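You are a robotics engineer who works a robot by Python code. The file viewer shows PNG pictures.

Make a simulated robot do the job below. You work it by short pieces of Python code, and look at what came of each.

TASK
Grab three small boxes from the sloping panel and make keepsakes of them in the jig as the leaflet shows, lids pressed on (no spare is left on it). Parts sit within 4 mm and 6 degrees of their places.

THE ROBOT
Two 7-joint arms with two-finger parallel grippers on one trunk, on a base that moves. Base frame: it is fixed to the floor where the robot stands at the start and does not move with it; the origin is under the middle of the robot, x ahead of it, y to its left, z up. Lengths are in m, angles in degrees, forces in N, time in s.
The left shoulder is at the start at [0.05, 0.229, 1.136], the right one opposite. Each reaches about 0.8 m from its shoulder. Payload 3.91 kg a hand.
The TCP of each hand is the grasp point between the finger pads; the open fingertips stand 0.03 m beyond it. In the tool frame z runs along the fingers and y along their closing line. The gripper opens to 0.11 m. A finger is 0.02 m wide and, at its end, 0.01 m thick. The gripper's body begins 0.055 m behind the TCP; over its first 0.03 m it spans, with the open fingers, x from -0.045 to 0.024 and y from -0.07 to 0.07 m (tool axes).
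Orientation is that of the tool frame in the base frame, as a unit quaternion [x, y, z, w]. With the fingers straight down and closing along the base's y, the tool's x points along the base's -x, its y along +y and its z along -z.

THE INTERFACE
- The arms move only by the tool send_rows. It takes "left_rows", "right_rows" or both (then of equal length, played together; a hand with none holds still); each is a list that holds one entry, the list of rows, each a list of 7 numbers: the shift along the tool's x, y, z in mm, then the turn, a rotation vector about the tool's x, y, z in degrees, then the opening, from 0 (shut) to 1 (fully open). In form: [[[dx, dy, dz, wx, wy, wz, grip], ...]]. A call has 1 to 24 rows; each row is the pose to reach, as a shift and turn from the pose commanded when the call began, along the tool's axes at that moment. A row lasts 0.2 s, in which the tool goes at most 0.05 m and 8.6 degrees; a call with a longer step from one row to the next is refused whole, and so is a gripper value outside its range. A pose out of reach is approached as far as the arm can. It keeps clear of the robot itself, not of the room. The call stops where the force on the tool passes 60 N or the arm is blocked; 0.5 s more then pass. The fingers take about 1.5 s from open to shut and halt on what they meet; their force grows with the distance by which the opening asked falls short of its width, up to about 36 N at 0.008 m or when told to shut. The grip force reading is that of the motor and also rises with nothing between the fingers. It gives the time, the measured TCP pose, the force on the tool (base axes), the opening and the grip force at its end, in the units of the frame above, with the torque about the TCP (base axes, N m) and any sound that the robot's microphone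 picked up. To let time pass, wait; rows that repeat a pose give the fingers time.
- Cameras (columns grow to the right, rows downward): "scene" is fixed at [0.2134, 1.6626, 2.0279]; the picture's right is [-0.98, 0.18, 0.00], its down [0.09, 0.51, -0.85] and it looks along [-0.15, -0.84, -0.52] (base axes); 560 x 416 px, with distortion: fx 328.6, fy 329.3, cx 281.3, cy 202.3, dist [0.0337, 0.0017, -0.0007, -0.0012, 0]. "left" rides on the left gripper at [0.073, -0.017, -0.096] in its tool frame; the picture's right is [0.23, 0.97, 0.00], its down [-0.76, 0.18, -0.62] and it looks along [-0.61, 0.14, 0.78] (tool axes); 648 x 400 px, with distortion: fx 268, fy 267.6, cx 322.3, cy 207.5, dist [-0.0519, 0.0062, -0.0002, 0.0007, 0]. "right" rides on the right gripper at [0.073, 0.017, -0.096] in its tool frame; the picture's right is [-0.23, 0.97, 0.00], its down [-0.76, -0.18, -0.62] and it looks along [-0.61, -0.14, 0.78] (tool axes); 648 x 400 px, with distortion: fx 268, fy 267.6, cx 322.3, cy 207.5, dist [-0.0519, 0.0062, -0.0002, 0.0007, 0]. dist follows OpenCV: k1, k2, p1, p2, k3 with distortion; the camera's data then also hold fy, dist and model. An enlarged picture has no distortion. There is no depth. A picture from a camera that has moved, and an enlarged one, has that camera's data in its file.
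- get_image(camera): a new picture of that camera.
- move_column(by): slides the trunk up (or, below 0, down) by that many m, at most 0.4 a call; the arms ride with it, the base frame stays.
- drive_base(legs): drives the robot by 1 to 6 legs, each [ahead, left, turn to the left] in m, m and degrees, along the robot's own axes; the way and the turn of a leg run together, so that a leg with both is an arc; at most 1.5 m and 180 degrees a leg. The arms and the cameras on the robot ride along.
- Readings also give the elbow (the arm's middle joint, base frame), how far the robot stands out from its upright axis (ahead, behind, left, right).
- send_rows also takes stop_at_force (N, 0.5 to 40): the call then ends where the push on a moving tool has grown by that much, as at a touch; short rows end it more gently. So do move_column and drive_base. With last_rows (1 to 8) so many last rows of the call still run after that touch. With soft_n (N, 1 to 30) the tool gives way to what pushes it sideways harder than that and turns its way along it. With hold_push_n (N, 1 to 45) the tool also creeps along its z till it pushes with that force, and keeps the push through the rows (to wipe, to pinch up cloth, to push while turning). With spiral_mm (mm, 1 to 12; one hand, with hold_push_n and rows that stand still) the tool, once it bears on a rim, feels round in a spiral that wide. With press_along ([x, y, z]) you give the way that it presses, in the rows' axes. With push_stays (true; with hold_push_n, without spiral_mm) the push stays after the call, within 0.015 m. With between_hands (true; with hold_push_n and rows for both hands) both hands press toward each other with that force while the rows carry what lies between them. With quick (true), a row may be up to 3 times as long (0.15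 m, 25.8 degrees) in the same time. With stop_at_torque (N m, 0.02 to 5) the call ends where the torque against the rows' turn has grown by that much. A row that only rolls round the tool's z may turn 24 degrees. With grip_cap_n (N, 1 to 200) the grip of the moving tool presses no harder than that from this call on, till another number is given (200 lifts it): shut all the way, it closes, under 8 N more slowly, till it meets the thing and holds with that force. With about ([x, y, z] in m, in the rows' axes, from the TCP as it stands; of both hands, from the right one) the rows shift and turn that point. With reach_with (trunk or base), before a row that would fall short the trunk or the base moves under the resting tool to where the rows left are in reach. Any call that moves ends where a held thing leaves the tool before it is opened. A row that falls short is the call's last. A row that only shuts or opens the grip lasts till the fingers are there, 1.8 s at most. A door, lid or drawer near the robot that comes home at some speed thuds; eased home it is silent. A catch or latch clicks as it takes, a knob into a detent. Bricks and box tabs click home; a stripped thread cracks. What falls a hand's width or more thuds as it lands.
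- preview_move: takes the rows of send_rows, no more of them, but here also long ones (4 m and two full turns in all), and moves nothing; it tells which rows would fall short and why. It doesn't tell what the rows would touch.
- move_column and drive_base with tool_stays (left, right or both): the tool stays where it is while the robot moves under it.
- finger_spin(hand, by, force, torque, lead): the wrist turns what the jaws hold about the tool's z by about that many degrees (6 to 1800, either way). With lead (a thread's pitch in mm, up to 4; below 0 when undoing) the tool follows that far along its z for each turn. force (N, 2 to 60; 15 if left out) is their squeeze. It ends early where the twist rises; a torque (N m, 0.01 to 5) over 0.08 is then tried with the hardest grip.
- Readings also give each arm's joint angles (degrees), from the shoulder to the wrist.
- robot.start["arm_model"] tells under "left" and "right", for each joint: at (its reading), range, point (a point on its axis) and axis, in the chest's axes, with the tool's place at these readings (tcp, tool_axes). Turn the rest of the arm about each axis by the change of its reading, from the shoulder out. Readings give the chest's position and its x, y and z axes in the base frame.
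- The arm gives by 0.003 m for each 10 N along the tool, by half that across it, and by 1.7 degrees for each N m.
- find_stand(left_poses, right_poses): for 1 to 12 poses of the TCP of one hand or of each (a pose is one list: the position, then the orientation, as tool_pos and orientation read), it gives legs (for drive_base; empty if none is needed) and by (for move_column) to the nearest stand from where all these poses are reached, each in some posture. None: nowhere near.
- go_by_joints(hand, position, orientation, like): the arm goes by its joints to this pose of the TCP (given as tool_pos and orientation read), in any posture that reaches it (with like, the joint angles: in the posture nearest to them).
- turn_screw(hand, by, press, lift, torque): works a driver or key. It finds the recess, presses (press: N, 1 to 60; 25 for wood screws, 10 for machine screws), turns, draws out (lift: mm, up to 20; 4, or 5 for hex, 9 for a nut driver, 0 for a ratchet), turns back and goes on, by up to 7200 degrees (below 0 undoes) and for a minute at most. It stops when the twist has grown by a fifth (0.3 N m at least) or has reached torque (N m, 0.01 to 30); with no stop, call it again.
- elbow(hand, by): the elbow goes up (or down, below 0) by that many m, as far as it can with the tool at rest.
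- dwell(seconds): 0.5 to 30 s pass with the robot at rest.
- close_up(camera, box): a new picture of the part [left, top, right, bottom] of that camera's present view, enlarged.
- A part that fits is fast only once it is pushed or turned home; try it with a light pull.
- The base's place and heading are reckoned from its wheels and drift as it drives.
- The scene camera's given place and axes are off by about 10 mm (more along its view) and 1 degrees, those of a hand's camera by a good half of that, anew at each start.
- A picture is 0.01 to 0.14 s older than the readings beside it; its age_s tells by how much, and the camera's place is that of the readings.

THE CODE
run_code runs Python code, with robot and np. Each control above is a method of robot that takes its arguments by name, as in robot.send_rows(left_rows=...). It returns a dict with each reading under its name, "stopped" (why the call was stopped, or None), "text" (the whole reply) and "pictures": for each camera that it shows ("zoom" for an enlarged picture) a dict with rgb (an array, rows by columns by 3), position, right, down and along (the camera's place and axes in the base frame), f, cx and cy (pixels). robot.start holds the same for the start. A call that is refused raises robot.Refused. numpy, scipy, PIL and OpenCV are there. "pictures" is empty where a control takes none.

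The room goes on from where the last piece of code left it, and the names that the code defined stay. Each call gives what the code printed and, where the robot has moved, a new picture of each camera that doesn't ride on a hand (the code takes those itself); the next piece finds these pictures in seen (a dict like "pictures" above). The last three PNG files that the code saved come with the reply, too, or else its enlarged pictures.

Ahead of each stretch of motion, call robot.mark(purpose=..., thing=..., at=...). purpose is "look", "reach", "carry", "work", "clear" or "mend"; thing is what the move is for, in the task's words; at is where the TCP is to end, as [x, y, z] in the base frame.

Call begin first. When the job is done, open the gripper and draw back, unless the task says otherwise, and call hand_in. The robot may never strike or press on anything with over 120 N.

Request:
begin()

```text
The code runs in /workdir/runs/start0.
time_s: 0.0
left_tool_pos: [0.3027, 0.3358, 1.0781]
left_orientation: [-0.001, 1.0, -0.001, 0.0]
left_force: [0.2, 0.4, 0.3]
left_torque: [0.0, -0.03, 0.03]
left_grip_width: 0.1096
left_grasp_force: 0.0
left_joint angles: [3.1, 111.4, 15.4, 127.6, 118.1, -90.8, 40.2]
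left_elbow: [0.0616, 0.5174, 1.2548]
right_tool_pos: [0.4139, 0.0563, 1.0656]
right_orientation: [0.001, 1.0, -0.001, -0.001]
right_force: [-0.2, -0.4, 0.2]
right_torque: [-0.02, 0.04, 0.02]
right_grip_width: 0.11
right_grasp_force: 0.1
right_joint angles: [105.1, 4.8, -86.2, 85.0, -75.4, 96.1, -98.4]
right_elbow: [0.3483, -0.235, 1.2188]
trunk travel left (down, up): [-0.356, 0.147]
robot x, y, heading: [-0.0021, 0.0002, 0.1]
stands out: [0.458, 0.295, 0.589, 0.295]
chest position: [-0.0008, -0.0006, 1.137]
chest axes: [[1.0, 0.0, 0.0], [0.0, 1.0, 0.0], [0.0, 0.0, 1.0]]
at 0 s; pictures: scene
```

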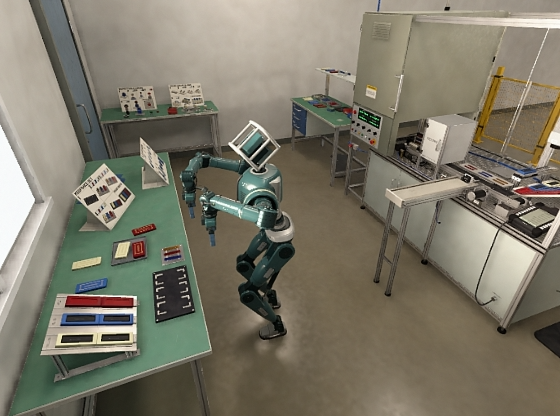

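```python
from PIL import Image
import cv2
def save(p,name): Image.fromarray(p['rgb']).save(name)
print(robot.start.keys())
r=robot.close_up(camera='scene',box=[20,230,220,380]); save(r['pictures']['zoom'],'a.png'); print({k:v for k,v in r['pictures']['zoom'].items() if k!='rgb'}, r['pictures']['zoom']['rgb'].shape)
r=robot.close_up(camera='scene',box=[60,150,160,240]); save(r['pictures']['zoom'],'b.png')
r=robot.get_image(camera='left'); save(r['pictures']['left'],'c.png')
print(r['text'])
print(robot.start['arm_model'])
```

```text
dict_keys(['stopped', 'text', 'time_s', 'left_tool_pos', 'left_orientation', 'left_force', 'left_torque', 'left_grip_width', 'left_grasp_force', 'left_joint angles', 'left_elbow', 'right_tool_pos', 'right_orientation', 'right_force', 'right_torque', 'right_grip_width', 'right_grasp_force', 'right_joint angles', 'right_elbow', 'trunk travel left (down, up)', 'robot x, y, heading', 'stands out', 'chest position', 'chest axes', 'pictures', 'arm_model'])
{'position': array([0.2134, 1.6626, 2.0279]), 'right': array([-0.9834,  0.1815,  0.    ]), 'down': array([ 0.0943,  0.5113, -0.8542]), 'along': array([-0.155 , -0.8401, -0.5199]), 'f': 915.9, 'cx': 719.9, 'cy': -75.7, 'age_s': 0.079} (414, 560, 3)
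taken
{'left': {'at': [3.1, 111.37, 15.35, 127.62, 118.05, -90.8, 40.22], 'range': [[-66.0, 170.0], [-23.0, 147.0], [-147.0, 147.0], [2.0, 144.0], [-164.0, 164.0], [-115.0, 115.0], [-172.0, 172.0]], 'point': [[0.05, 0.1646, 0.0], [0.05, 0.229, 0.0], [0.0482, 0.3156, 0.0338], [0.0629, 0.5157, 0.1188], [0.1475, 0.4674, 0.1295], [0.3034, 0.3359, 0.1324], [0.3034, 0.3359, 0.0774]], 'axis': [[0.0, -1.0, 0.0], [0.9985, 0.0, 0.054], [0.0197, -0.9312, -0.3639], [0.3129, 0.3514, -0.8824], [-0.7642, 0.6449, -0.0141], [-0.6449, -0.7642, -0.0001], [-0.0001, -0.0001, 1.0]], 'slides': [False, False, False, False, False, False, False], 'tcp': [0.3034, 0.3359, -0.0576], 'tool_axes': [[-1.0, -0.0011, -0.0001], [-0.0011, 1.0, 0.0001], [0.0001, 0.0001, -1.0]]}, 'right': {'at': [105.07, 4.82, -86.25, 85.0, -75.42, 96.15, -98.44], 'range': [[-66.0, 170.0], [-23.0, 147.0], [-147.0, 147.0], [2.0, 144.0], [-164.0, 164.0], [-115.0, 115.0], [-172.0, 172.0]], 'point': [[0.05, -0.1646, 0.0], [0.05, -0.229, 0.0], [0.1395, -0.2368, 0.0241], [0.3496, -0.2351, 0.082], [0.3828, -0.1442, 0.0973], [0.4129, 0.0564, 0.1192], [0.4129, 0.0564, 0.0642]], 'axis': [[0.0, -1.0, 0.0], [0.2601, 0.0, -0.9656], [0.9622, -0.0839, 0.2591], [-0.2648, -0.0652, 0.9621], [0.1476, 0.9832, 0.1073], [-0.9889, 0.1485, -0.0005], [0.0005, 0.0001, -1.0]], 'slides': [False, False, False, False, False, False, False], 'tcp': [0.413, 0.0564, -0.0708], 'tool_axes': [[-1.0, 0.0017, -0.0005], [0.0017, 1.0, 0.0001], [0.0005, 0.0001, -1.0]]}}
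at 0 s; pictures: a.png, b.png, c.png
```

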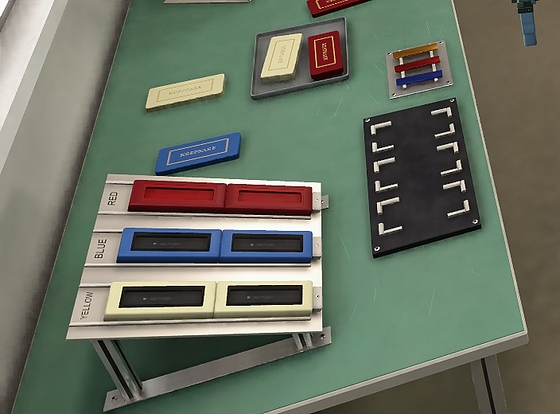

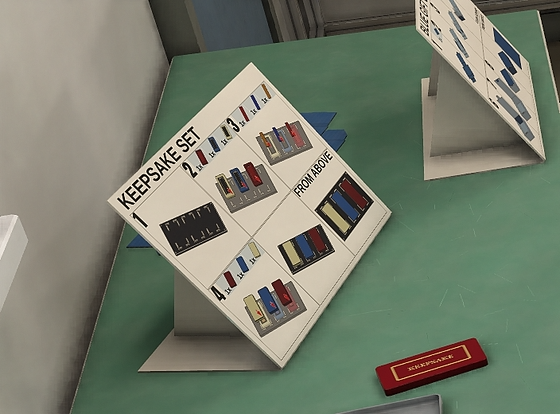

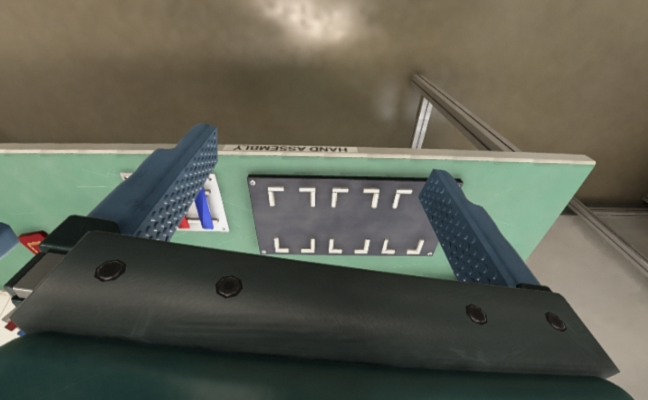

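```python
def zoom(cam,box,name,scale=2):
    r=robot.close_up(camera=cam,box=box); p=r['pictures']['zoom']
    im=Image.fromarray(p['rgb']); im=im.resize((int(im.width*scale),int(im.height*scale)),Image.LANCZOS); im.save(name); return p
zoom('scene',[72,160,138,232],'a.png')
zoom('scene',[90,168,130,198],'b.png')
zoom('scene',[95,192,135,222],'c.png')
```

```text
at 0 s; pictures: a.png, b.png, c.png
```

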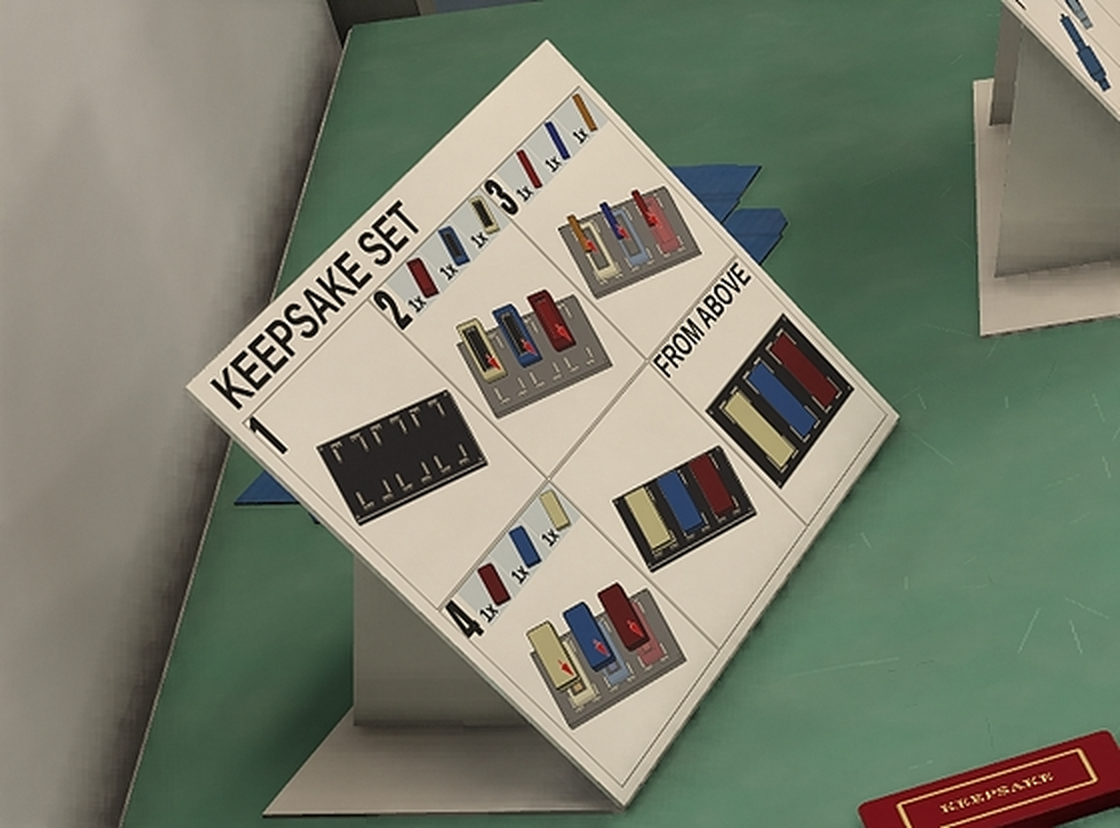

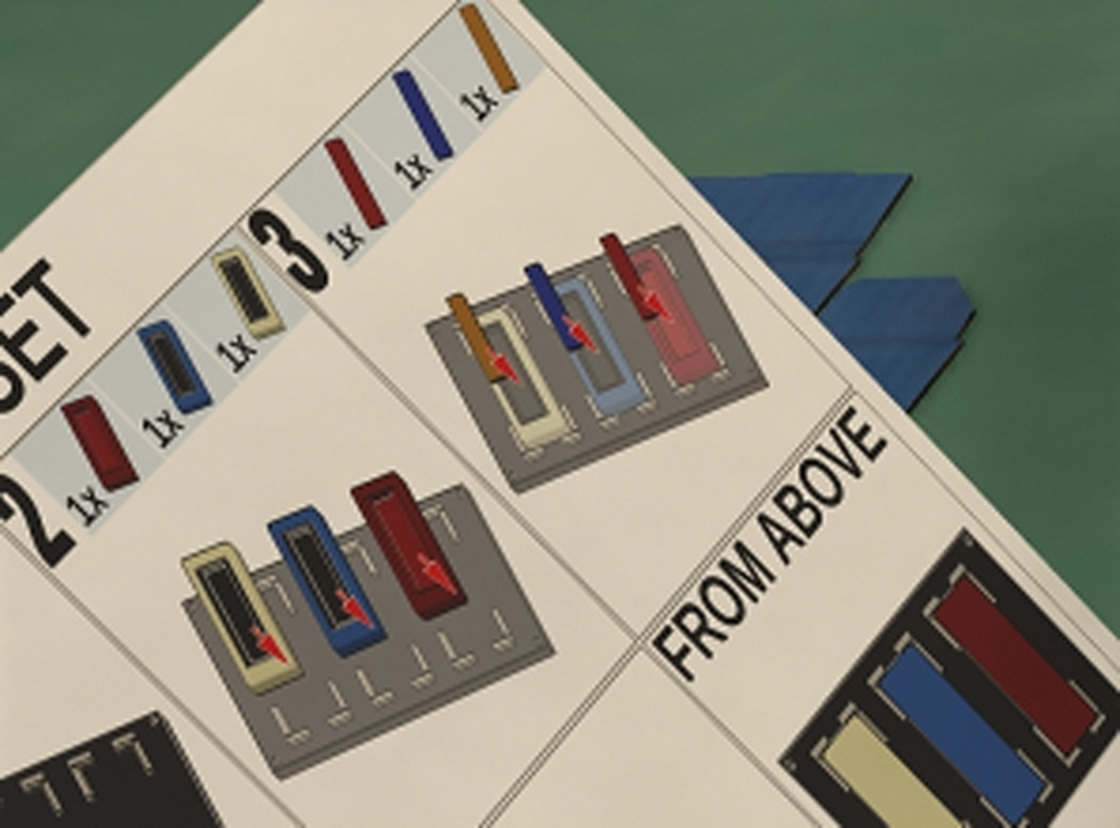

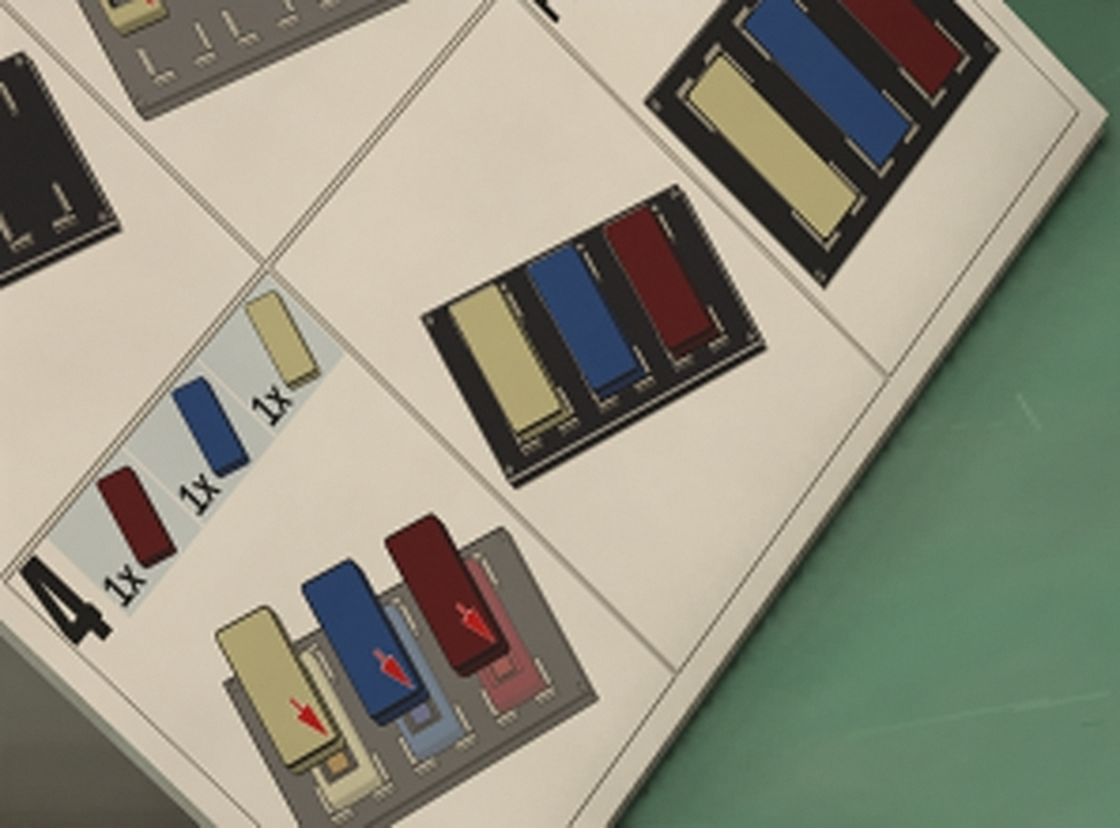

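```python
zoom('scene',[35,285,145,365],'a.png')
zoom('scene',[145,240,205,325],'b.png')
zoom('scene',[65,215,165,300],'c.png')
```

```text
at 0 s; pictures: a.png, b.png, c.png
```

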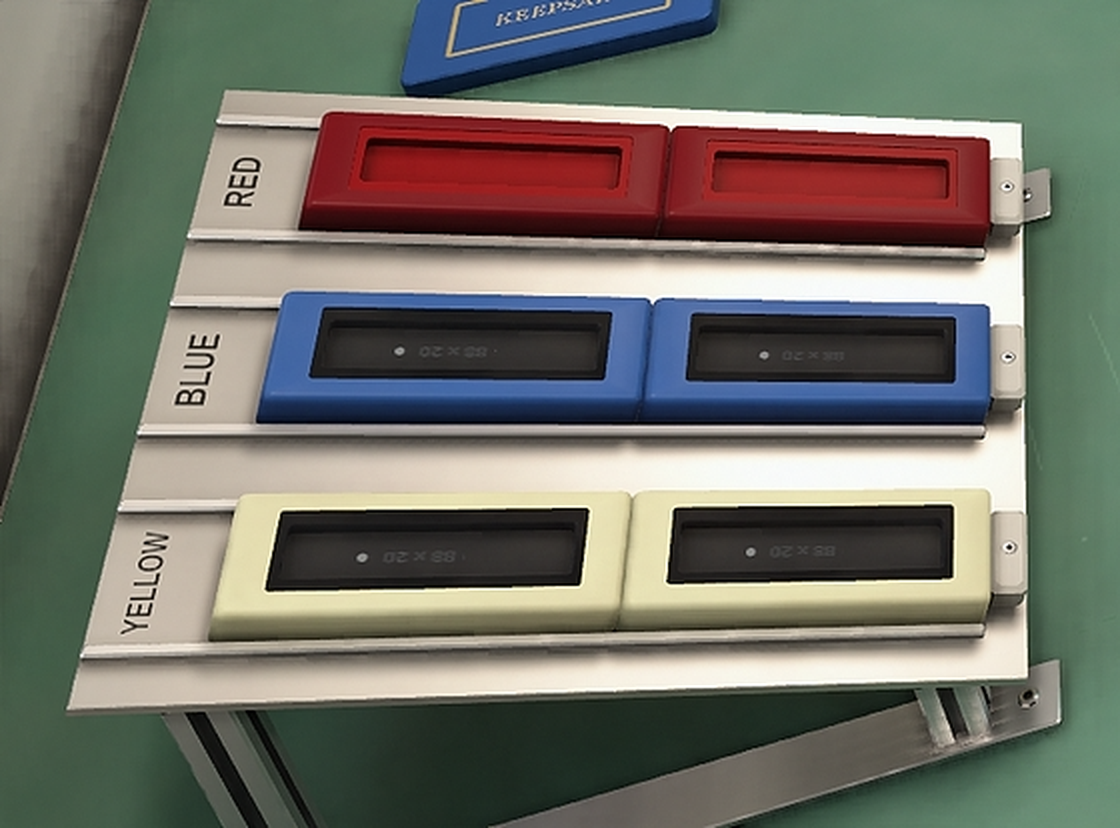

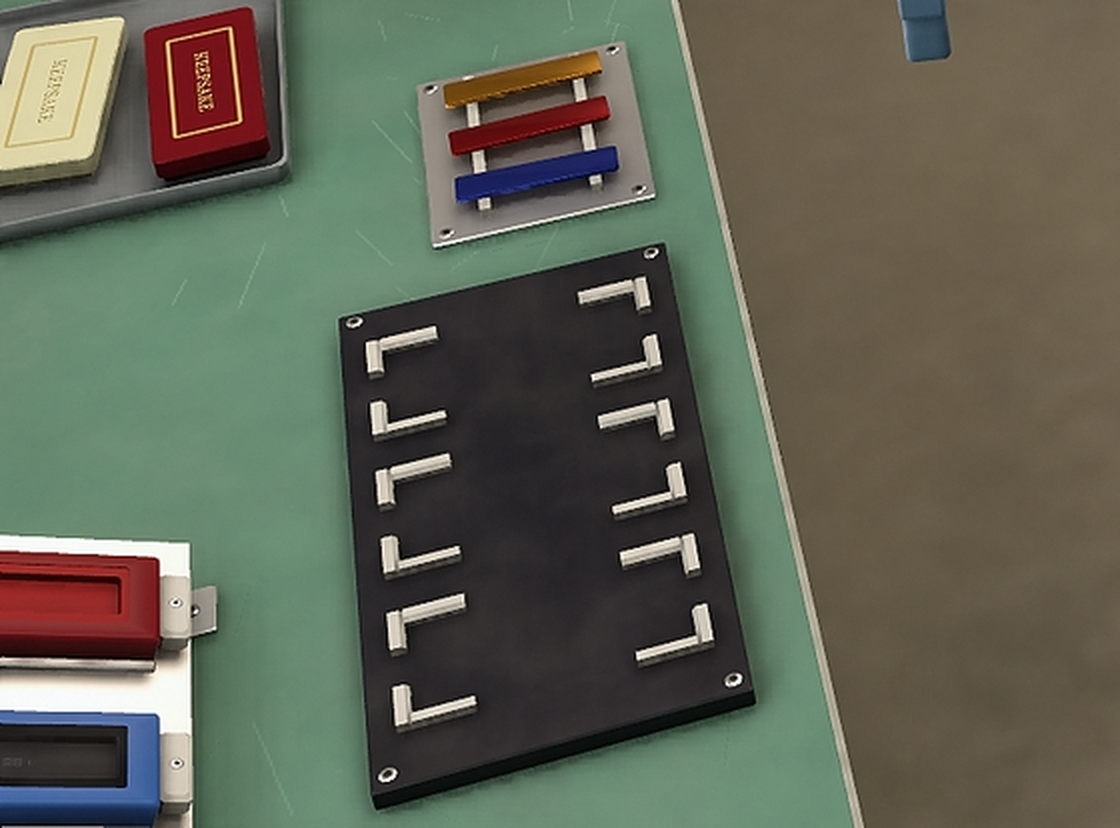

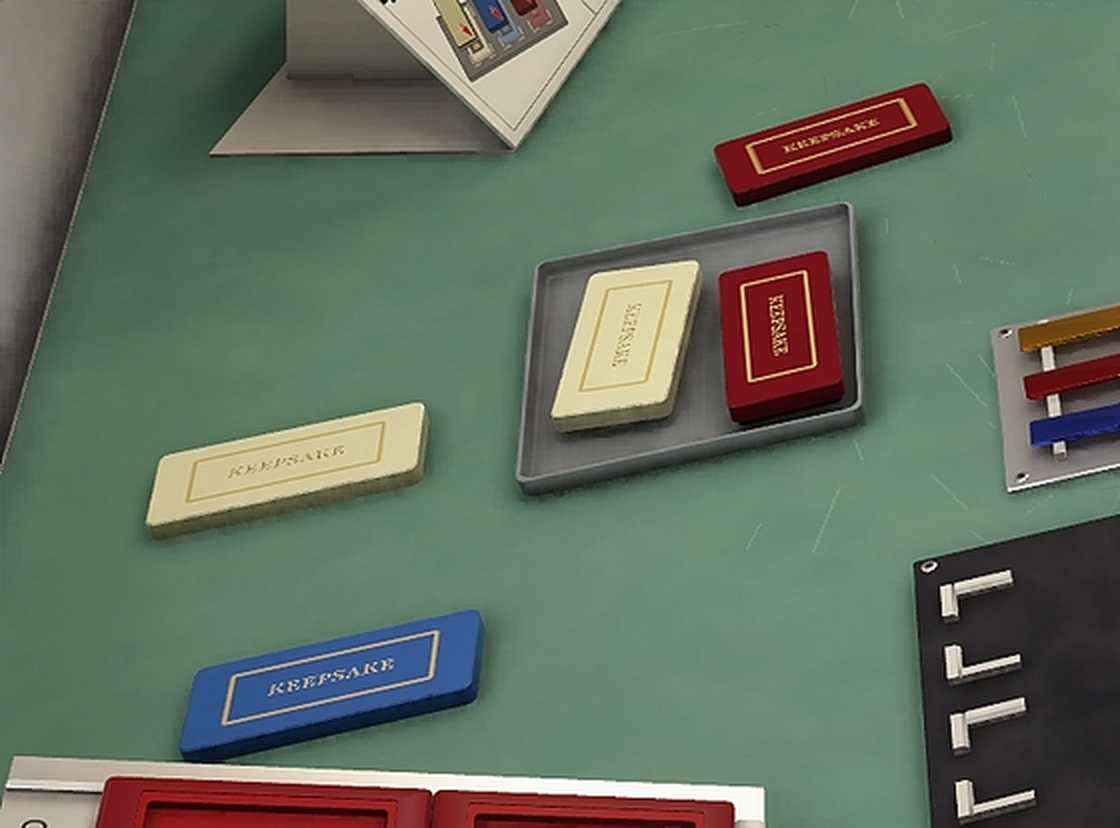

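```python
def img(cam,name,scale=2):
    r=robot.get_image(camera=cam); p=r['pictures'][cam]
    im=Image.fromarray(p['rgb']); im=im.resize((int(im.width*scale),int(im.height*scale)),Image.LANCZOS); im.save(name); return p
R0=img('right','a.png'); print({k:v for k,v in R0.items() if k!='rgb'})
L0=img('left','c.png'); print({k:v for k,v in L0.items() if k!='rgb'})
Lz=zoom('left',[230,150,480,280],'b.png'); print({k:v for k,v in Lz.items() if k!='rgb'})
```

```text
{'position': array([0.3406, 0.0744, 1.1607]), 'right': array([0.2282, 0.9737, 0.    ]), 'down': array([ 0.7611, -0.1784,  0.6236]), 'along': array([ 0.6072, -0.1423, -0.7818]), 'f': 268.0, 'cx': 322.3, 'cy': 207.5, 'fy': 267.6, 'dist': array([-0.0519,  0.0062, -0.0002,  0.0007,  0.    ]), 'model': 'radial', 'age_s': 0.046}
{'position': array([0.2308, 0.3181, 1.1736]), 'right': array([-0.2277,  0.9737, -0.002 ]), 'down': array([0.7615, 0.1794, 0.6228]), 'along': array([ 0.6067,  0.1403, -0.7824]), 'f': 268.0, 'cx': 322.3, 'cy': 207.5, 'fy': 267.6, 'dist': array([-0.0519,  0.0062, -0.0002,  0.0007,  0.    ]), 'model': 'radial', 'age_s': 0.014}
{'position': array([0.2308, 0.3181, 1.1736]), 'right': array([-0.2277,  0.9737, -0.002 ]), 'down': array([0.7615, 0.1794, 0.6228]), 'along': array([ 0.6067,  0.1403, -0.7824]), 'f': 682.7, 'cx': 237.7, 'cy': 179.1, 'age_s': 0.014}
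at 0 s; pictures: a.png, c.png, b.png
```

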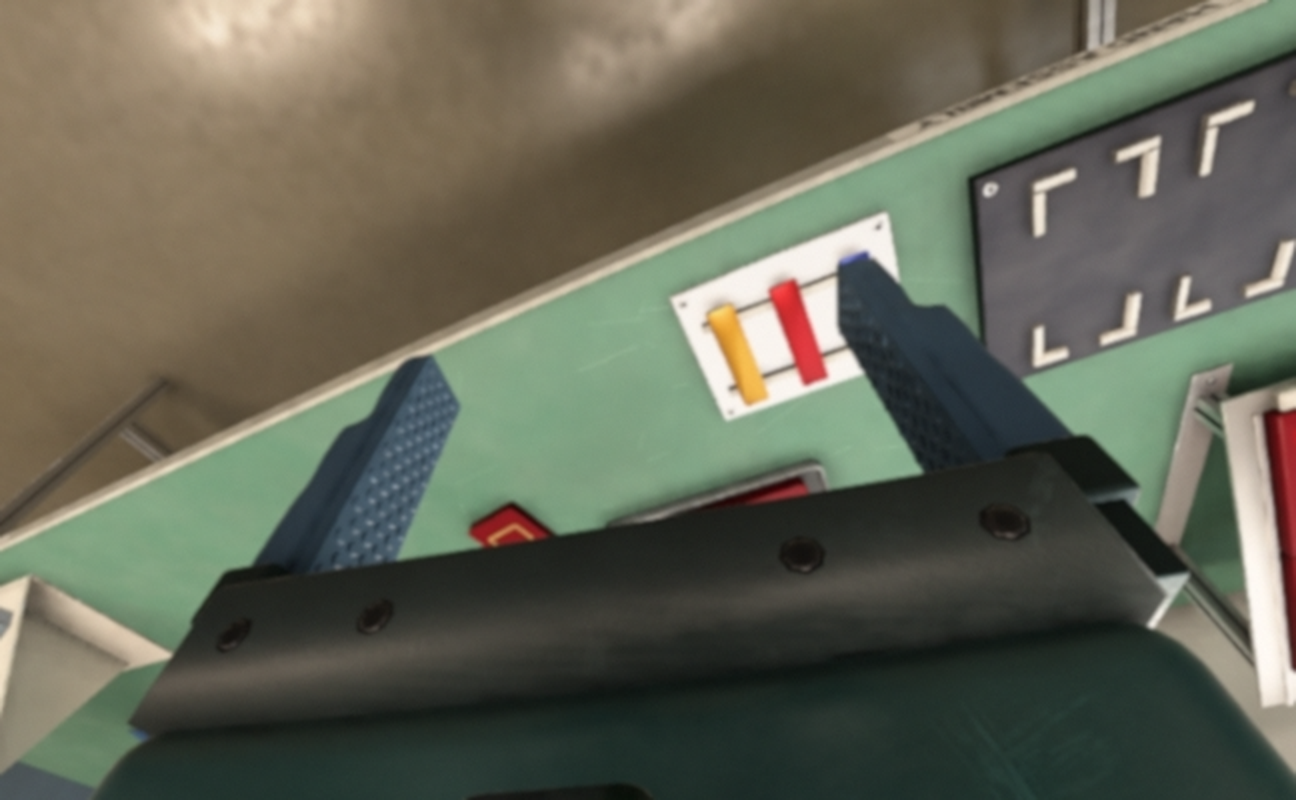

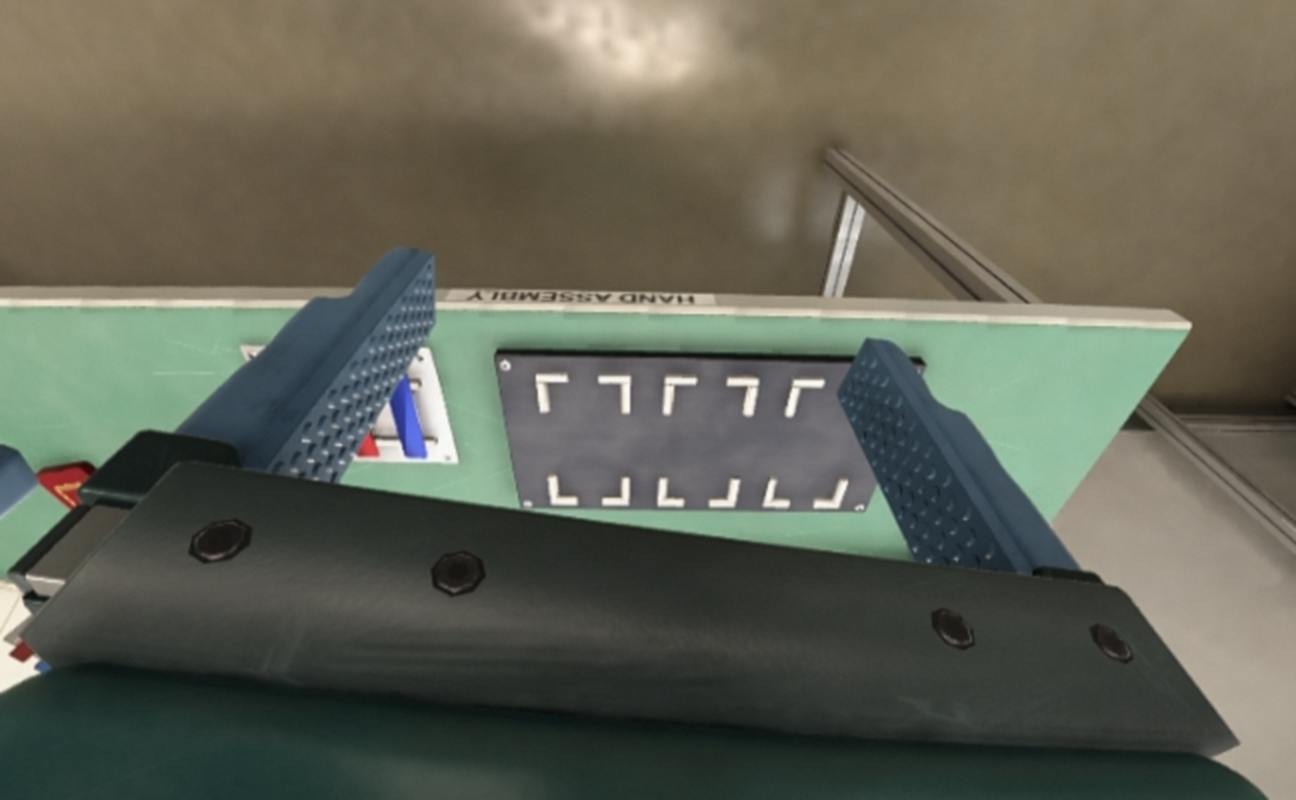

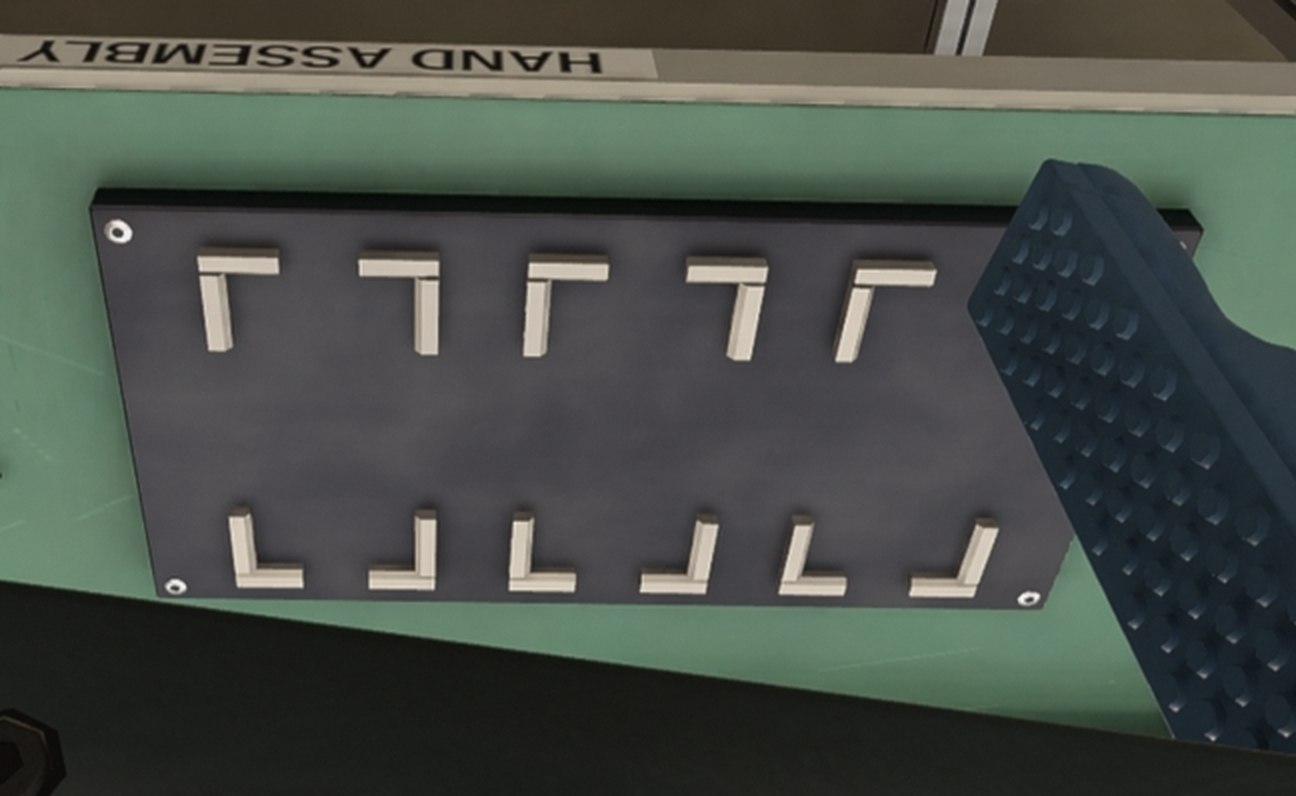

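```python
from scipy.spatial.transform import Rotation as Rot
from scipy.optimize import least_squares
IM={}
def state():
    return robot.dwell if False else None
def Z(cam,box,key,scale=2,name=None):
    r=robot.close_up(camera=cam,box=[int(round(b)) for b in box]); p=dict(r['pictures']['zoom'])
    im=Image.fromarray(p['rgb']); im=im.resize((int(im.width*scale),int(im.height*scale)),Image.LANCZOS)
    p['rgb']=np.array(im); p['f']*=scale; p['cx']=(p['cx']+.5)*scale-.5; p['cy']=(p['cy']+.5)*scale-.5
    p['cam']=cam; IM[key]=p; im.save(name or key+'.png'); return p
def ray(p,uv):
    if isinstance(p,str): p=IM[p]
    d=p['along']+p['right']*(uv[0]-p['cx'])/p['f']+p['down']*(uv[1]-p['cy'])/p['f']
    return np.array(p['position']),d/np.linalg.norm(d)
def onz(p,uv,z):
    o,d=ray(p,uv); return o+d*(z-o[2])/d[2]
def proj(p,X):
    if isinstance(p,str): p=IM[p]
    v=np.asarray(X)-p['position']; w=v@p['along']
    return np.stack([p['cx']+p['f']*(v@p['right'])/w,p['cy']+p['f']*(v@p['down'])/w],-1)
def tri(*obs):
    A=np.zeros((3,3));b=np.zeros(3);rs=[]
    for p,uv in obs:
        o,d=ray(p,uv);M=np.eye(3)-np.outer(d,d);A+=M;b+=M@o;rs.append((o,M))
    X=np.linalg.solve(A,b); return X,[round(1000*np.linalg.norm(M@(X-o)),1) for o,M in rs]
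np.set_printoptions(precision=4,suppress=True,linewidth=150)
Z('scene',[145,240,205,325],'s_jig'); Z('left',[230,150,480,280],'l_jig'); Z('right',[320,20,648,222],'r_jig')
for k in IM: print(k,{a:b for a,b in IM[k].items() if a!='rgb'})
```

```text
s_jig {'position': array([0.2134, 1.6626, 2.0279]), 'right': array([-0.9834,  0.1815,  0.    ]), 'down': array([ 0.0943,  0.5113, -0.8542]), 'along': array([-0.155 , -0.8401, -0.5199]), 'f': 3225.4, 'cx': 1595.9, 'cy': -366.7, 'age_s': 0.079, 'cam': 'scene'}
l_jig {'position': array([0.2308, 0.3181, 1.1736]), 'right': array([-0.2277,  0.9737, -0.002 ]), 'down': array([0.7615, 0.1794, 0.6228]), 'along': array([ 0.6067,  0.1403, -0.7824]), 'f': 1365.4, 'cx': 475.9, 'cy': 358.7, 'age_s': 0.014, 'cam': 'left'}
r_jig {'position': array([0.3406, 0.0744, 1.1607]), 'right': array([0.2282, 0.9737, 0.    ]), 'down': array([ 0.7611, -0.1784,  0.6236]), 'along': array([ 0.6072, -0.1423, -0.7818]), 'f': 965.0, 'cx': 12.3, 'cy': 739.5, 'age_s': 0.046, 'cam': 'right'}
at 0 s; pictures: s_jig.png, l_jig.png, r_jig.png
```

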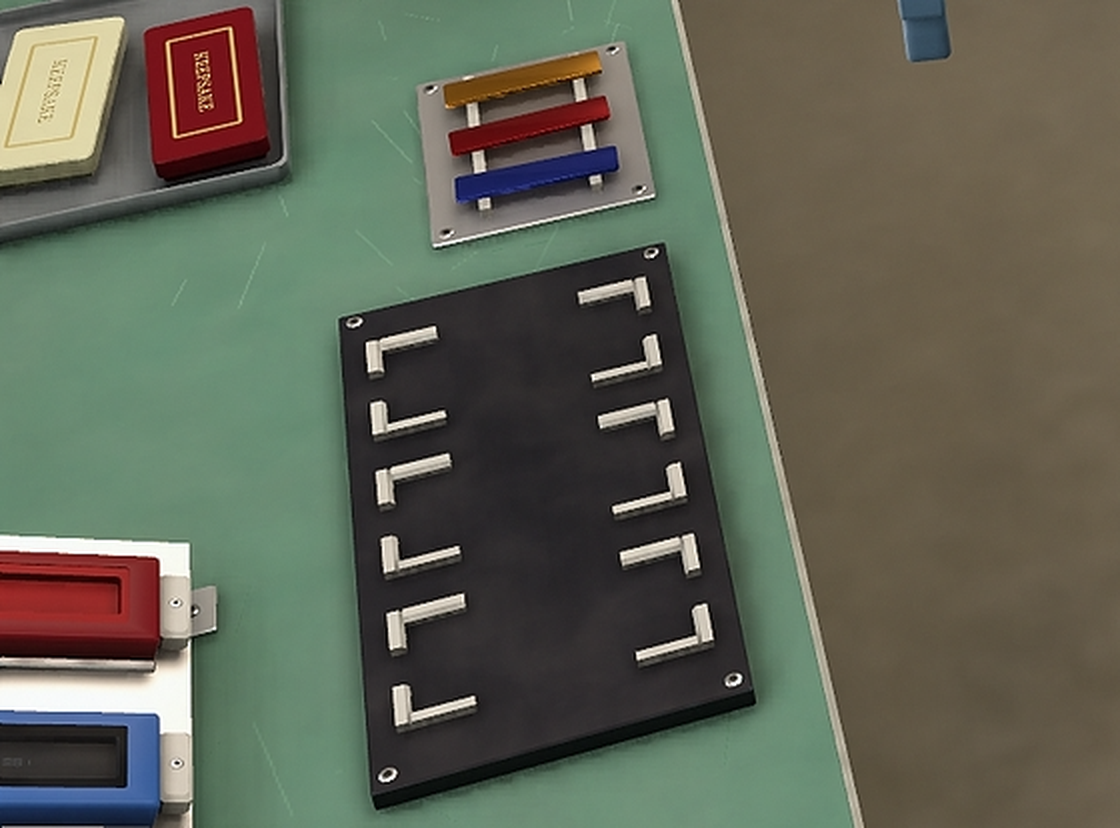

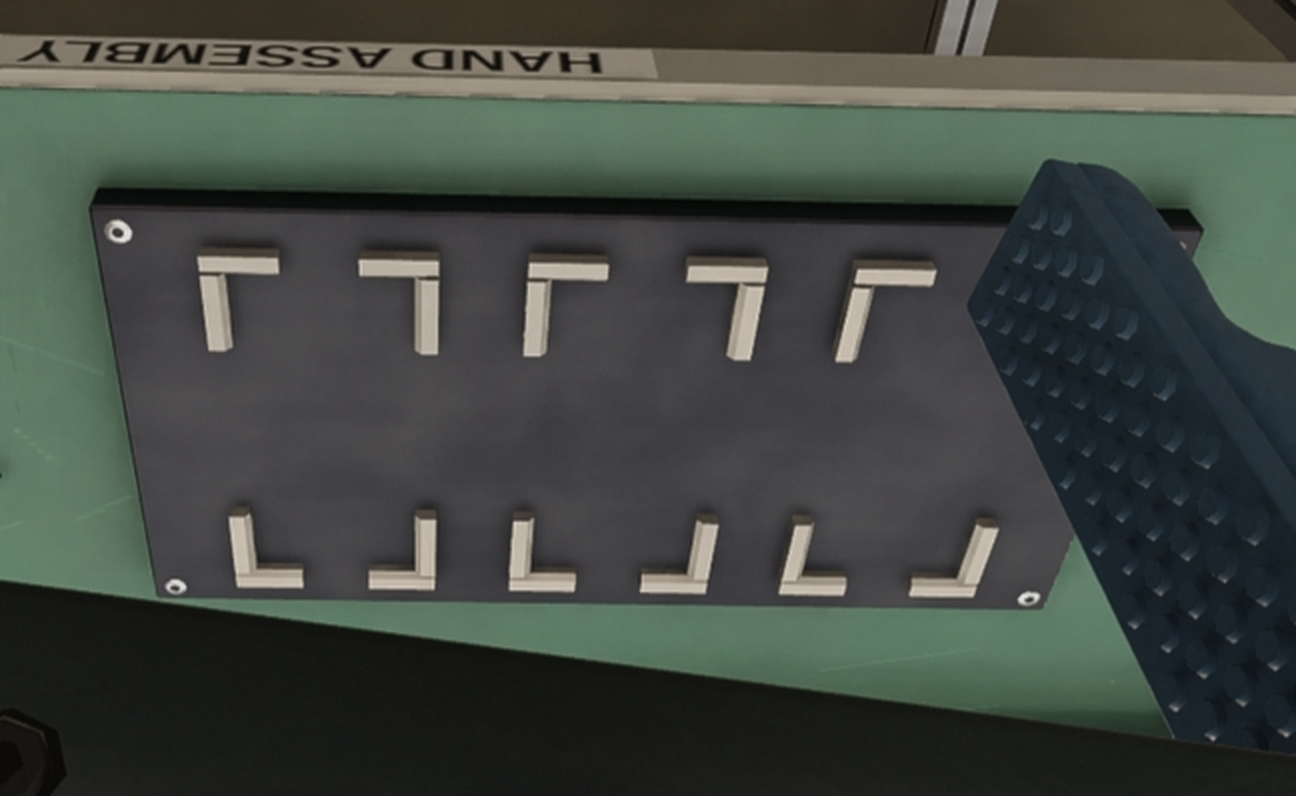

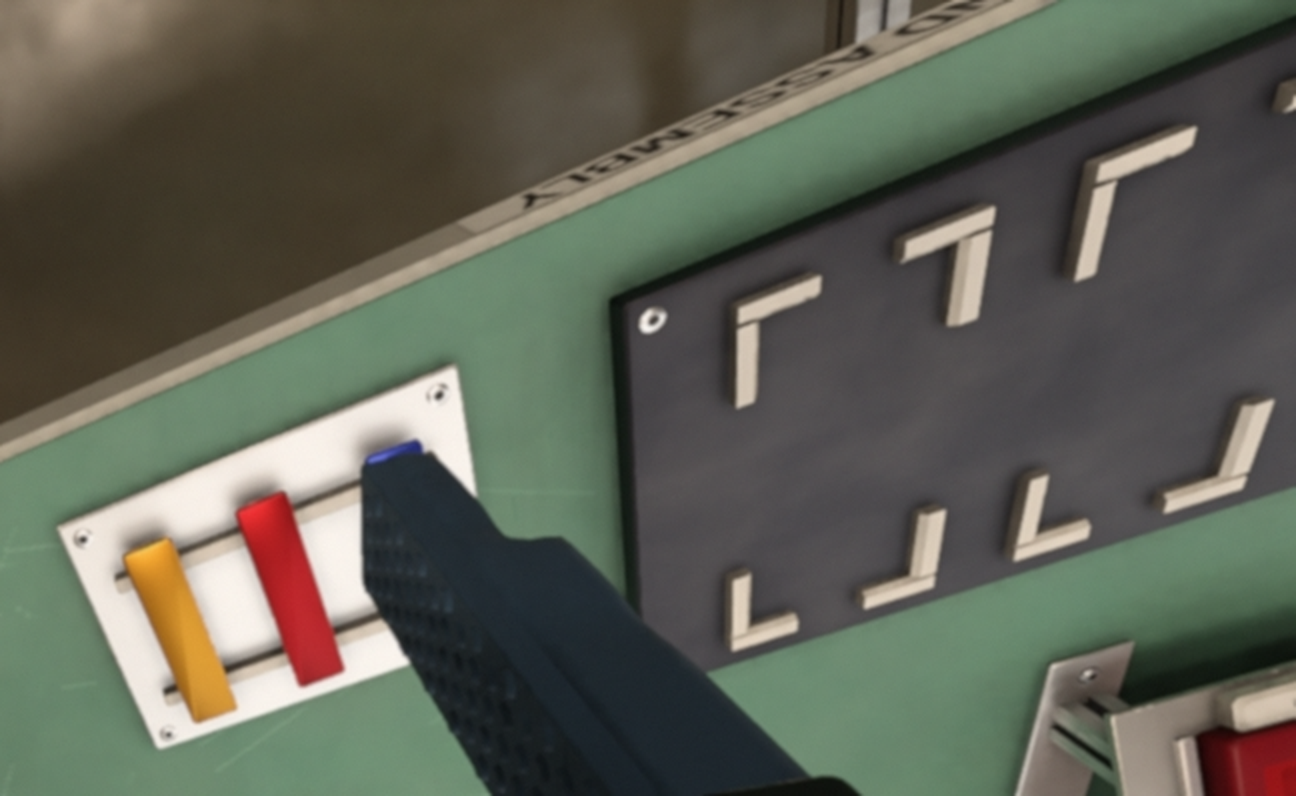

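```python
obs={
'J_nr':[('s_jig',(651,253)),('l_jig',(118,232)),('r_jig',(652,320))],
'J_fr':[('s_jig',(354,322)),('l_jig',(175,586))],
'J_fl':[('s_jig',(388,775)),('l_jig',(1029,598))],
'P_nl':[('s_jig',(640,189)),('r_jig',(438,394))],
'P_nr':[('s_jig',(613,50)),('r_jig',(83,538))],
'P_fr':[('s_jig',(431,89)),('r_jig',(167,733))],
'F':[('s_jig',(195,610)),('r_jig',(1088,676))],
'b1':[('l_jig',(237,587)),('r_jig',(731,650))],
'b2':[('l_jig',(434,589)),('r_jig',(934,587))],
'b3':[('l_jig',(510,591)),('r_jig',(1015,560))],
'b4':[('l_jig',(705,593)),('r_jig',(1245,488))],
'b5':[('l_jig',(608,280)),('r_jig',(1194,148))],
}
for k,o in obs.items():
    print(k,tri(*o))
print(tri(*obs['J_nr'][1:]))
```

```text
J_nr (array([0.4794, 0.2621, 0.8222]), [np.float64(0.7), np.float64(1.1), np.float64(1.4)])
J_fr (array([0.6295, 0.2954, 0.8287]), [np.float64(0.2), np.float64(0.2)])
J_fl (array([0.5678, 0.6073, 0.83  ]), [np.float64(5.2), np.float64(5.2)])
P_nl (array([0.4912, 0.1957, 0.8135]), [np.float64(0.2), np.float64(0.2)])
P_nr (array([0.5171, 0.0617, 0.812 ]), [np.float64(1.1), np.float64(1.1)])
P_fr (array([0.6197, 0.0815, 0.8142]), [np.float64(1.9), np.float64(1.9)])
F (array([0.6807, 0.474 , 0.8165]), [np.float64(0.5), np.float64(0.5)])
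b1 (array([0.6278, 0.3174, 0.8228]), [np.float64(2.3), np.float64(2.3)])
b2 (array([0.6145, 0.3906, 0.8213]), [np.float64(1.7), np.float64(1.7)])
b3 (array([0.6099, 0.4192, 0.8198]), [np.float64(2.1), np.float64(2.1)])
b4 (array([0.5969, 0.4933, 0.8176]), [np.float64(1.6), np.float64(1.6)])
b5 (array([0.4643, 0.4149, 0.8193]), [np.float64(0.5), np.float64(0.5)])
(array([0.4797, 0.2625, 0.8209]), [np.float64(1.1), np.float64(1.1)])
at 0 s; pictures: none, as the robot has not moved
```

```python
Z('scene',[35,285,145,385],'s_pan'); Z('scene',[65,215,165,300],'s_lid'); Z('right',[548,160,648,370],'r_pan')
for n,pts in {'ylid':[(160,457),(426,402),(424,463),(144,527)],'blid':[(194,667),(484,608),(478,682),(177,752)],'rlid':[(712,145),(925,82),(954,122),(737,193)],'tray':[(537,263),(852,203),(862,405),(517,482)],'ty':[(594,270),(702,259),(668,401),(551,417)],'tr':[(719,271),(828,250),(843,383),(728,410)]}.items():
    P=np.array([onz('s_lid',p,0.828) for p in pts]); print(n,P.mean(0),np.linalg.norm(P-np.roll(P,-1,0),axis=1), np.degrees(np.arctan2(*(P[0]-P[1]+P[3]-P[2])[[1,0]])))
```

```text
ylid [0.9874 0.1451 0.828 ] [0.1337 0.0557 0.1367 0.0597] 10.565616628534242
blid [0.9151 0.323  0.828 ] [0.1357 0.0564 0.1361 0.0616] 8.741930965393209
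rlid [ 0.7441 -0.1211  0.828 ] [0.1309 0.0552 0.1326 0.0609] 22.617400187127025
tray [0.7908 0.0693 0.828 ] [0.1776 0.2007 0.1782 0.2055] 9.747770471781118
ty [0.8275 0.0637 0.828 ] [0.0611 0.1327 0.0617 0.1357] 0.8932228677324714
tr [0.7433 0.0719 0.828 ] [0.0611 0.1328 0.0611 0.136 ] 10.361114871827947
at 0 s; pictures: s_pan.png, s_lid.png, r_pan.png
```

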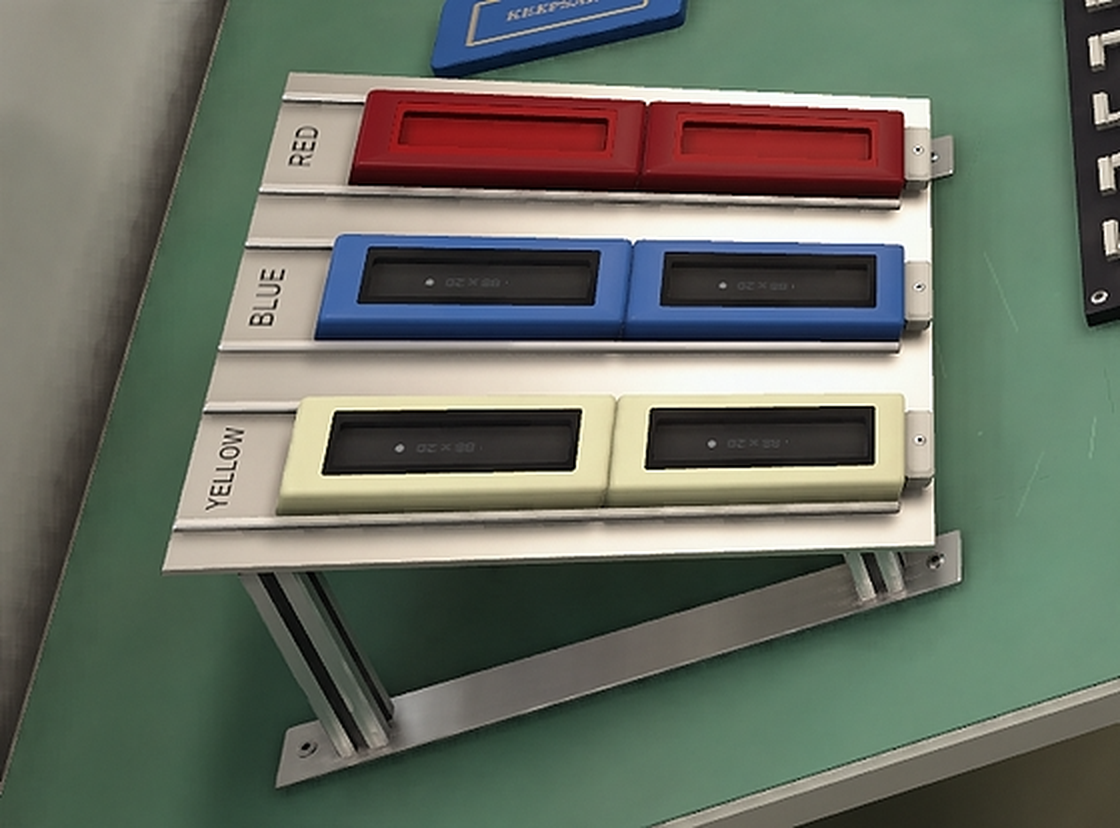

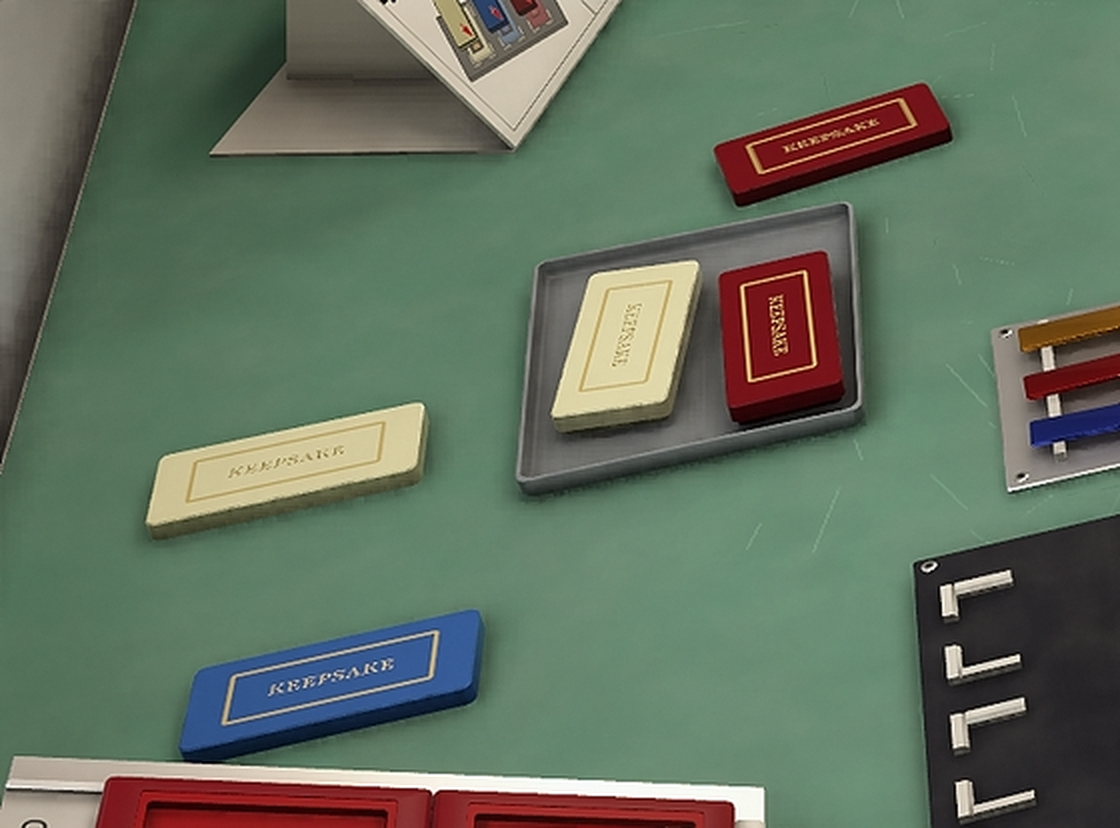

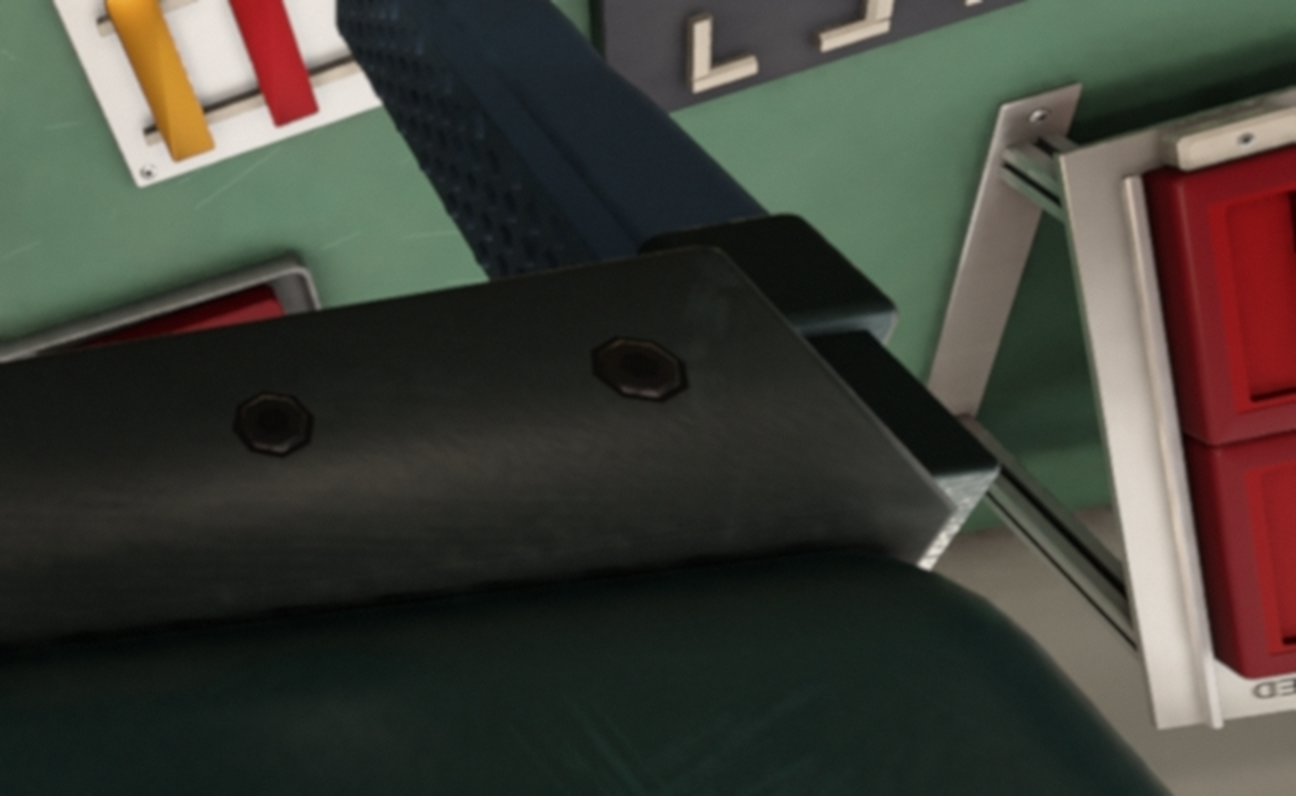

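```python
obs.update({
'pan_nr':[('s_pan',(929,99)),('r_pan',(1060,156))],
'pan_fr':[('s_pan',(290,72)),('r_pan',(1157,727))],
'stop_r':[('s_pan',(918,150)),('r_pan',(1245,139))],
'F2':[('s_pan',(935,157)),('r_pan',(1038,116))],
})
for k in ['pan_nr','pan_fr','stop_r','F2']: print(k,tri(*obs[k]))
print(onz('s_pan',(935,561),0.815),onz('s_pan',(307,747),0.815))
Z('scene',[108,220,160,268],'s_tray'); Z('scene',[66,252,112,298],'s_yb'); Z('scene',[158,242,188,266],'s_pen')
```

```text
pan_nr (array([0.6789, 0.4592, 0.8455]), [np.float64(1.7), np.float64(1.7)])
pan_fr (array([0.9513, 0.5122, 0.9732]), [np.float64(1.9), np.float64(1.9)])
stop_r (array([0.6721, 0.5109, 0.8593]), [np.float64(2.2), np.float64(2.2)])
F2 (array([0.6804, 0.4742, 0.8163]), [np.float64(0.4), np.float64(0.4)])
[0.6351 0.7381 0.815 ] [0.9005 0.7849 0.815 ]
at 0 s; pictures: s_tray.png, s_yb.png, s_pen.png
```

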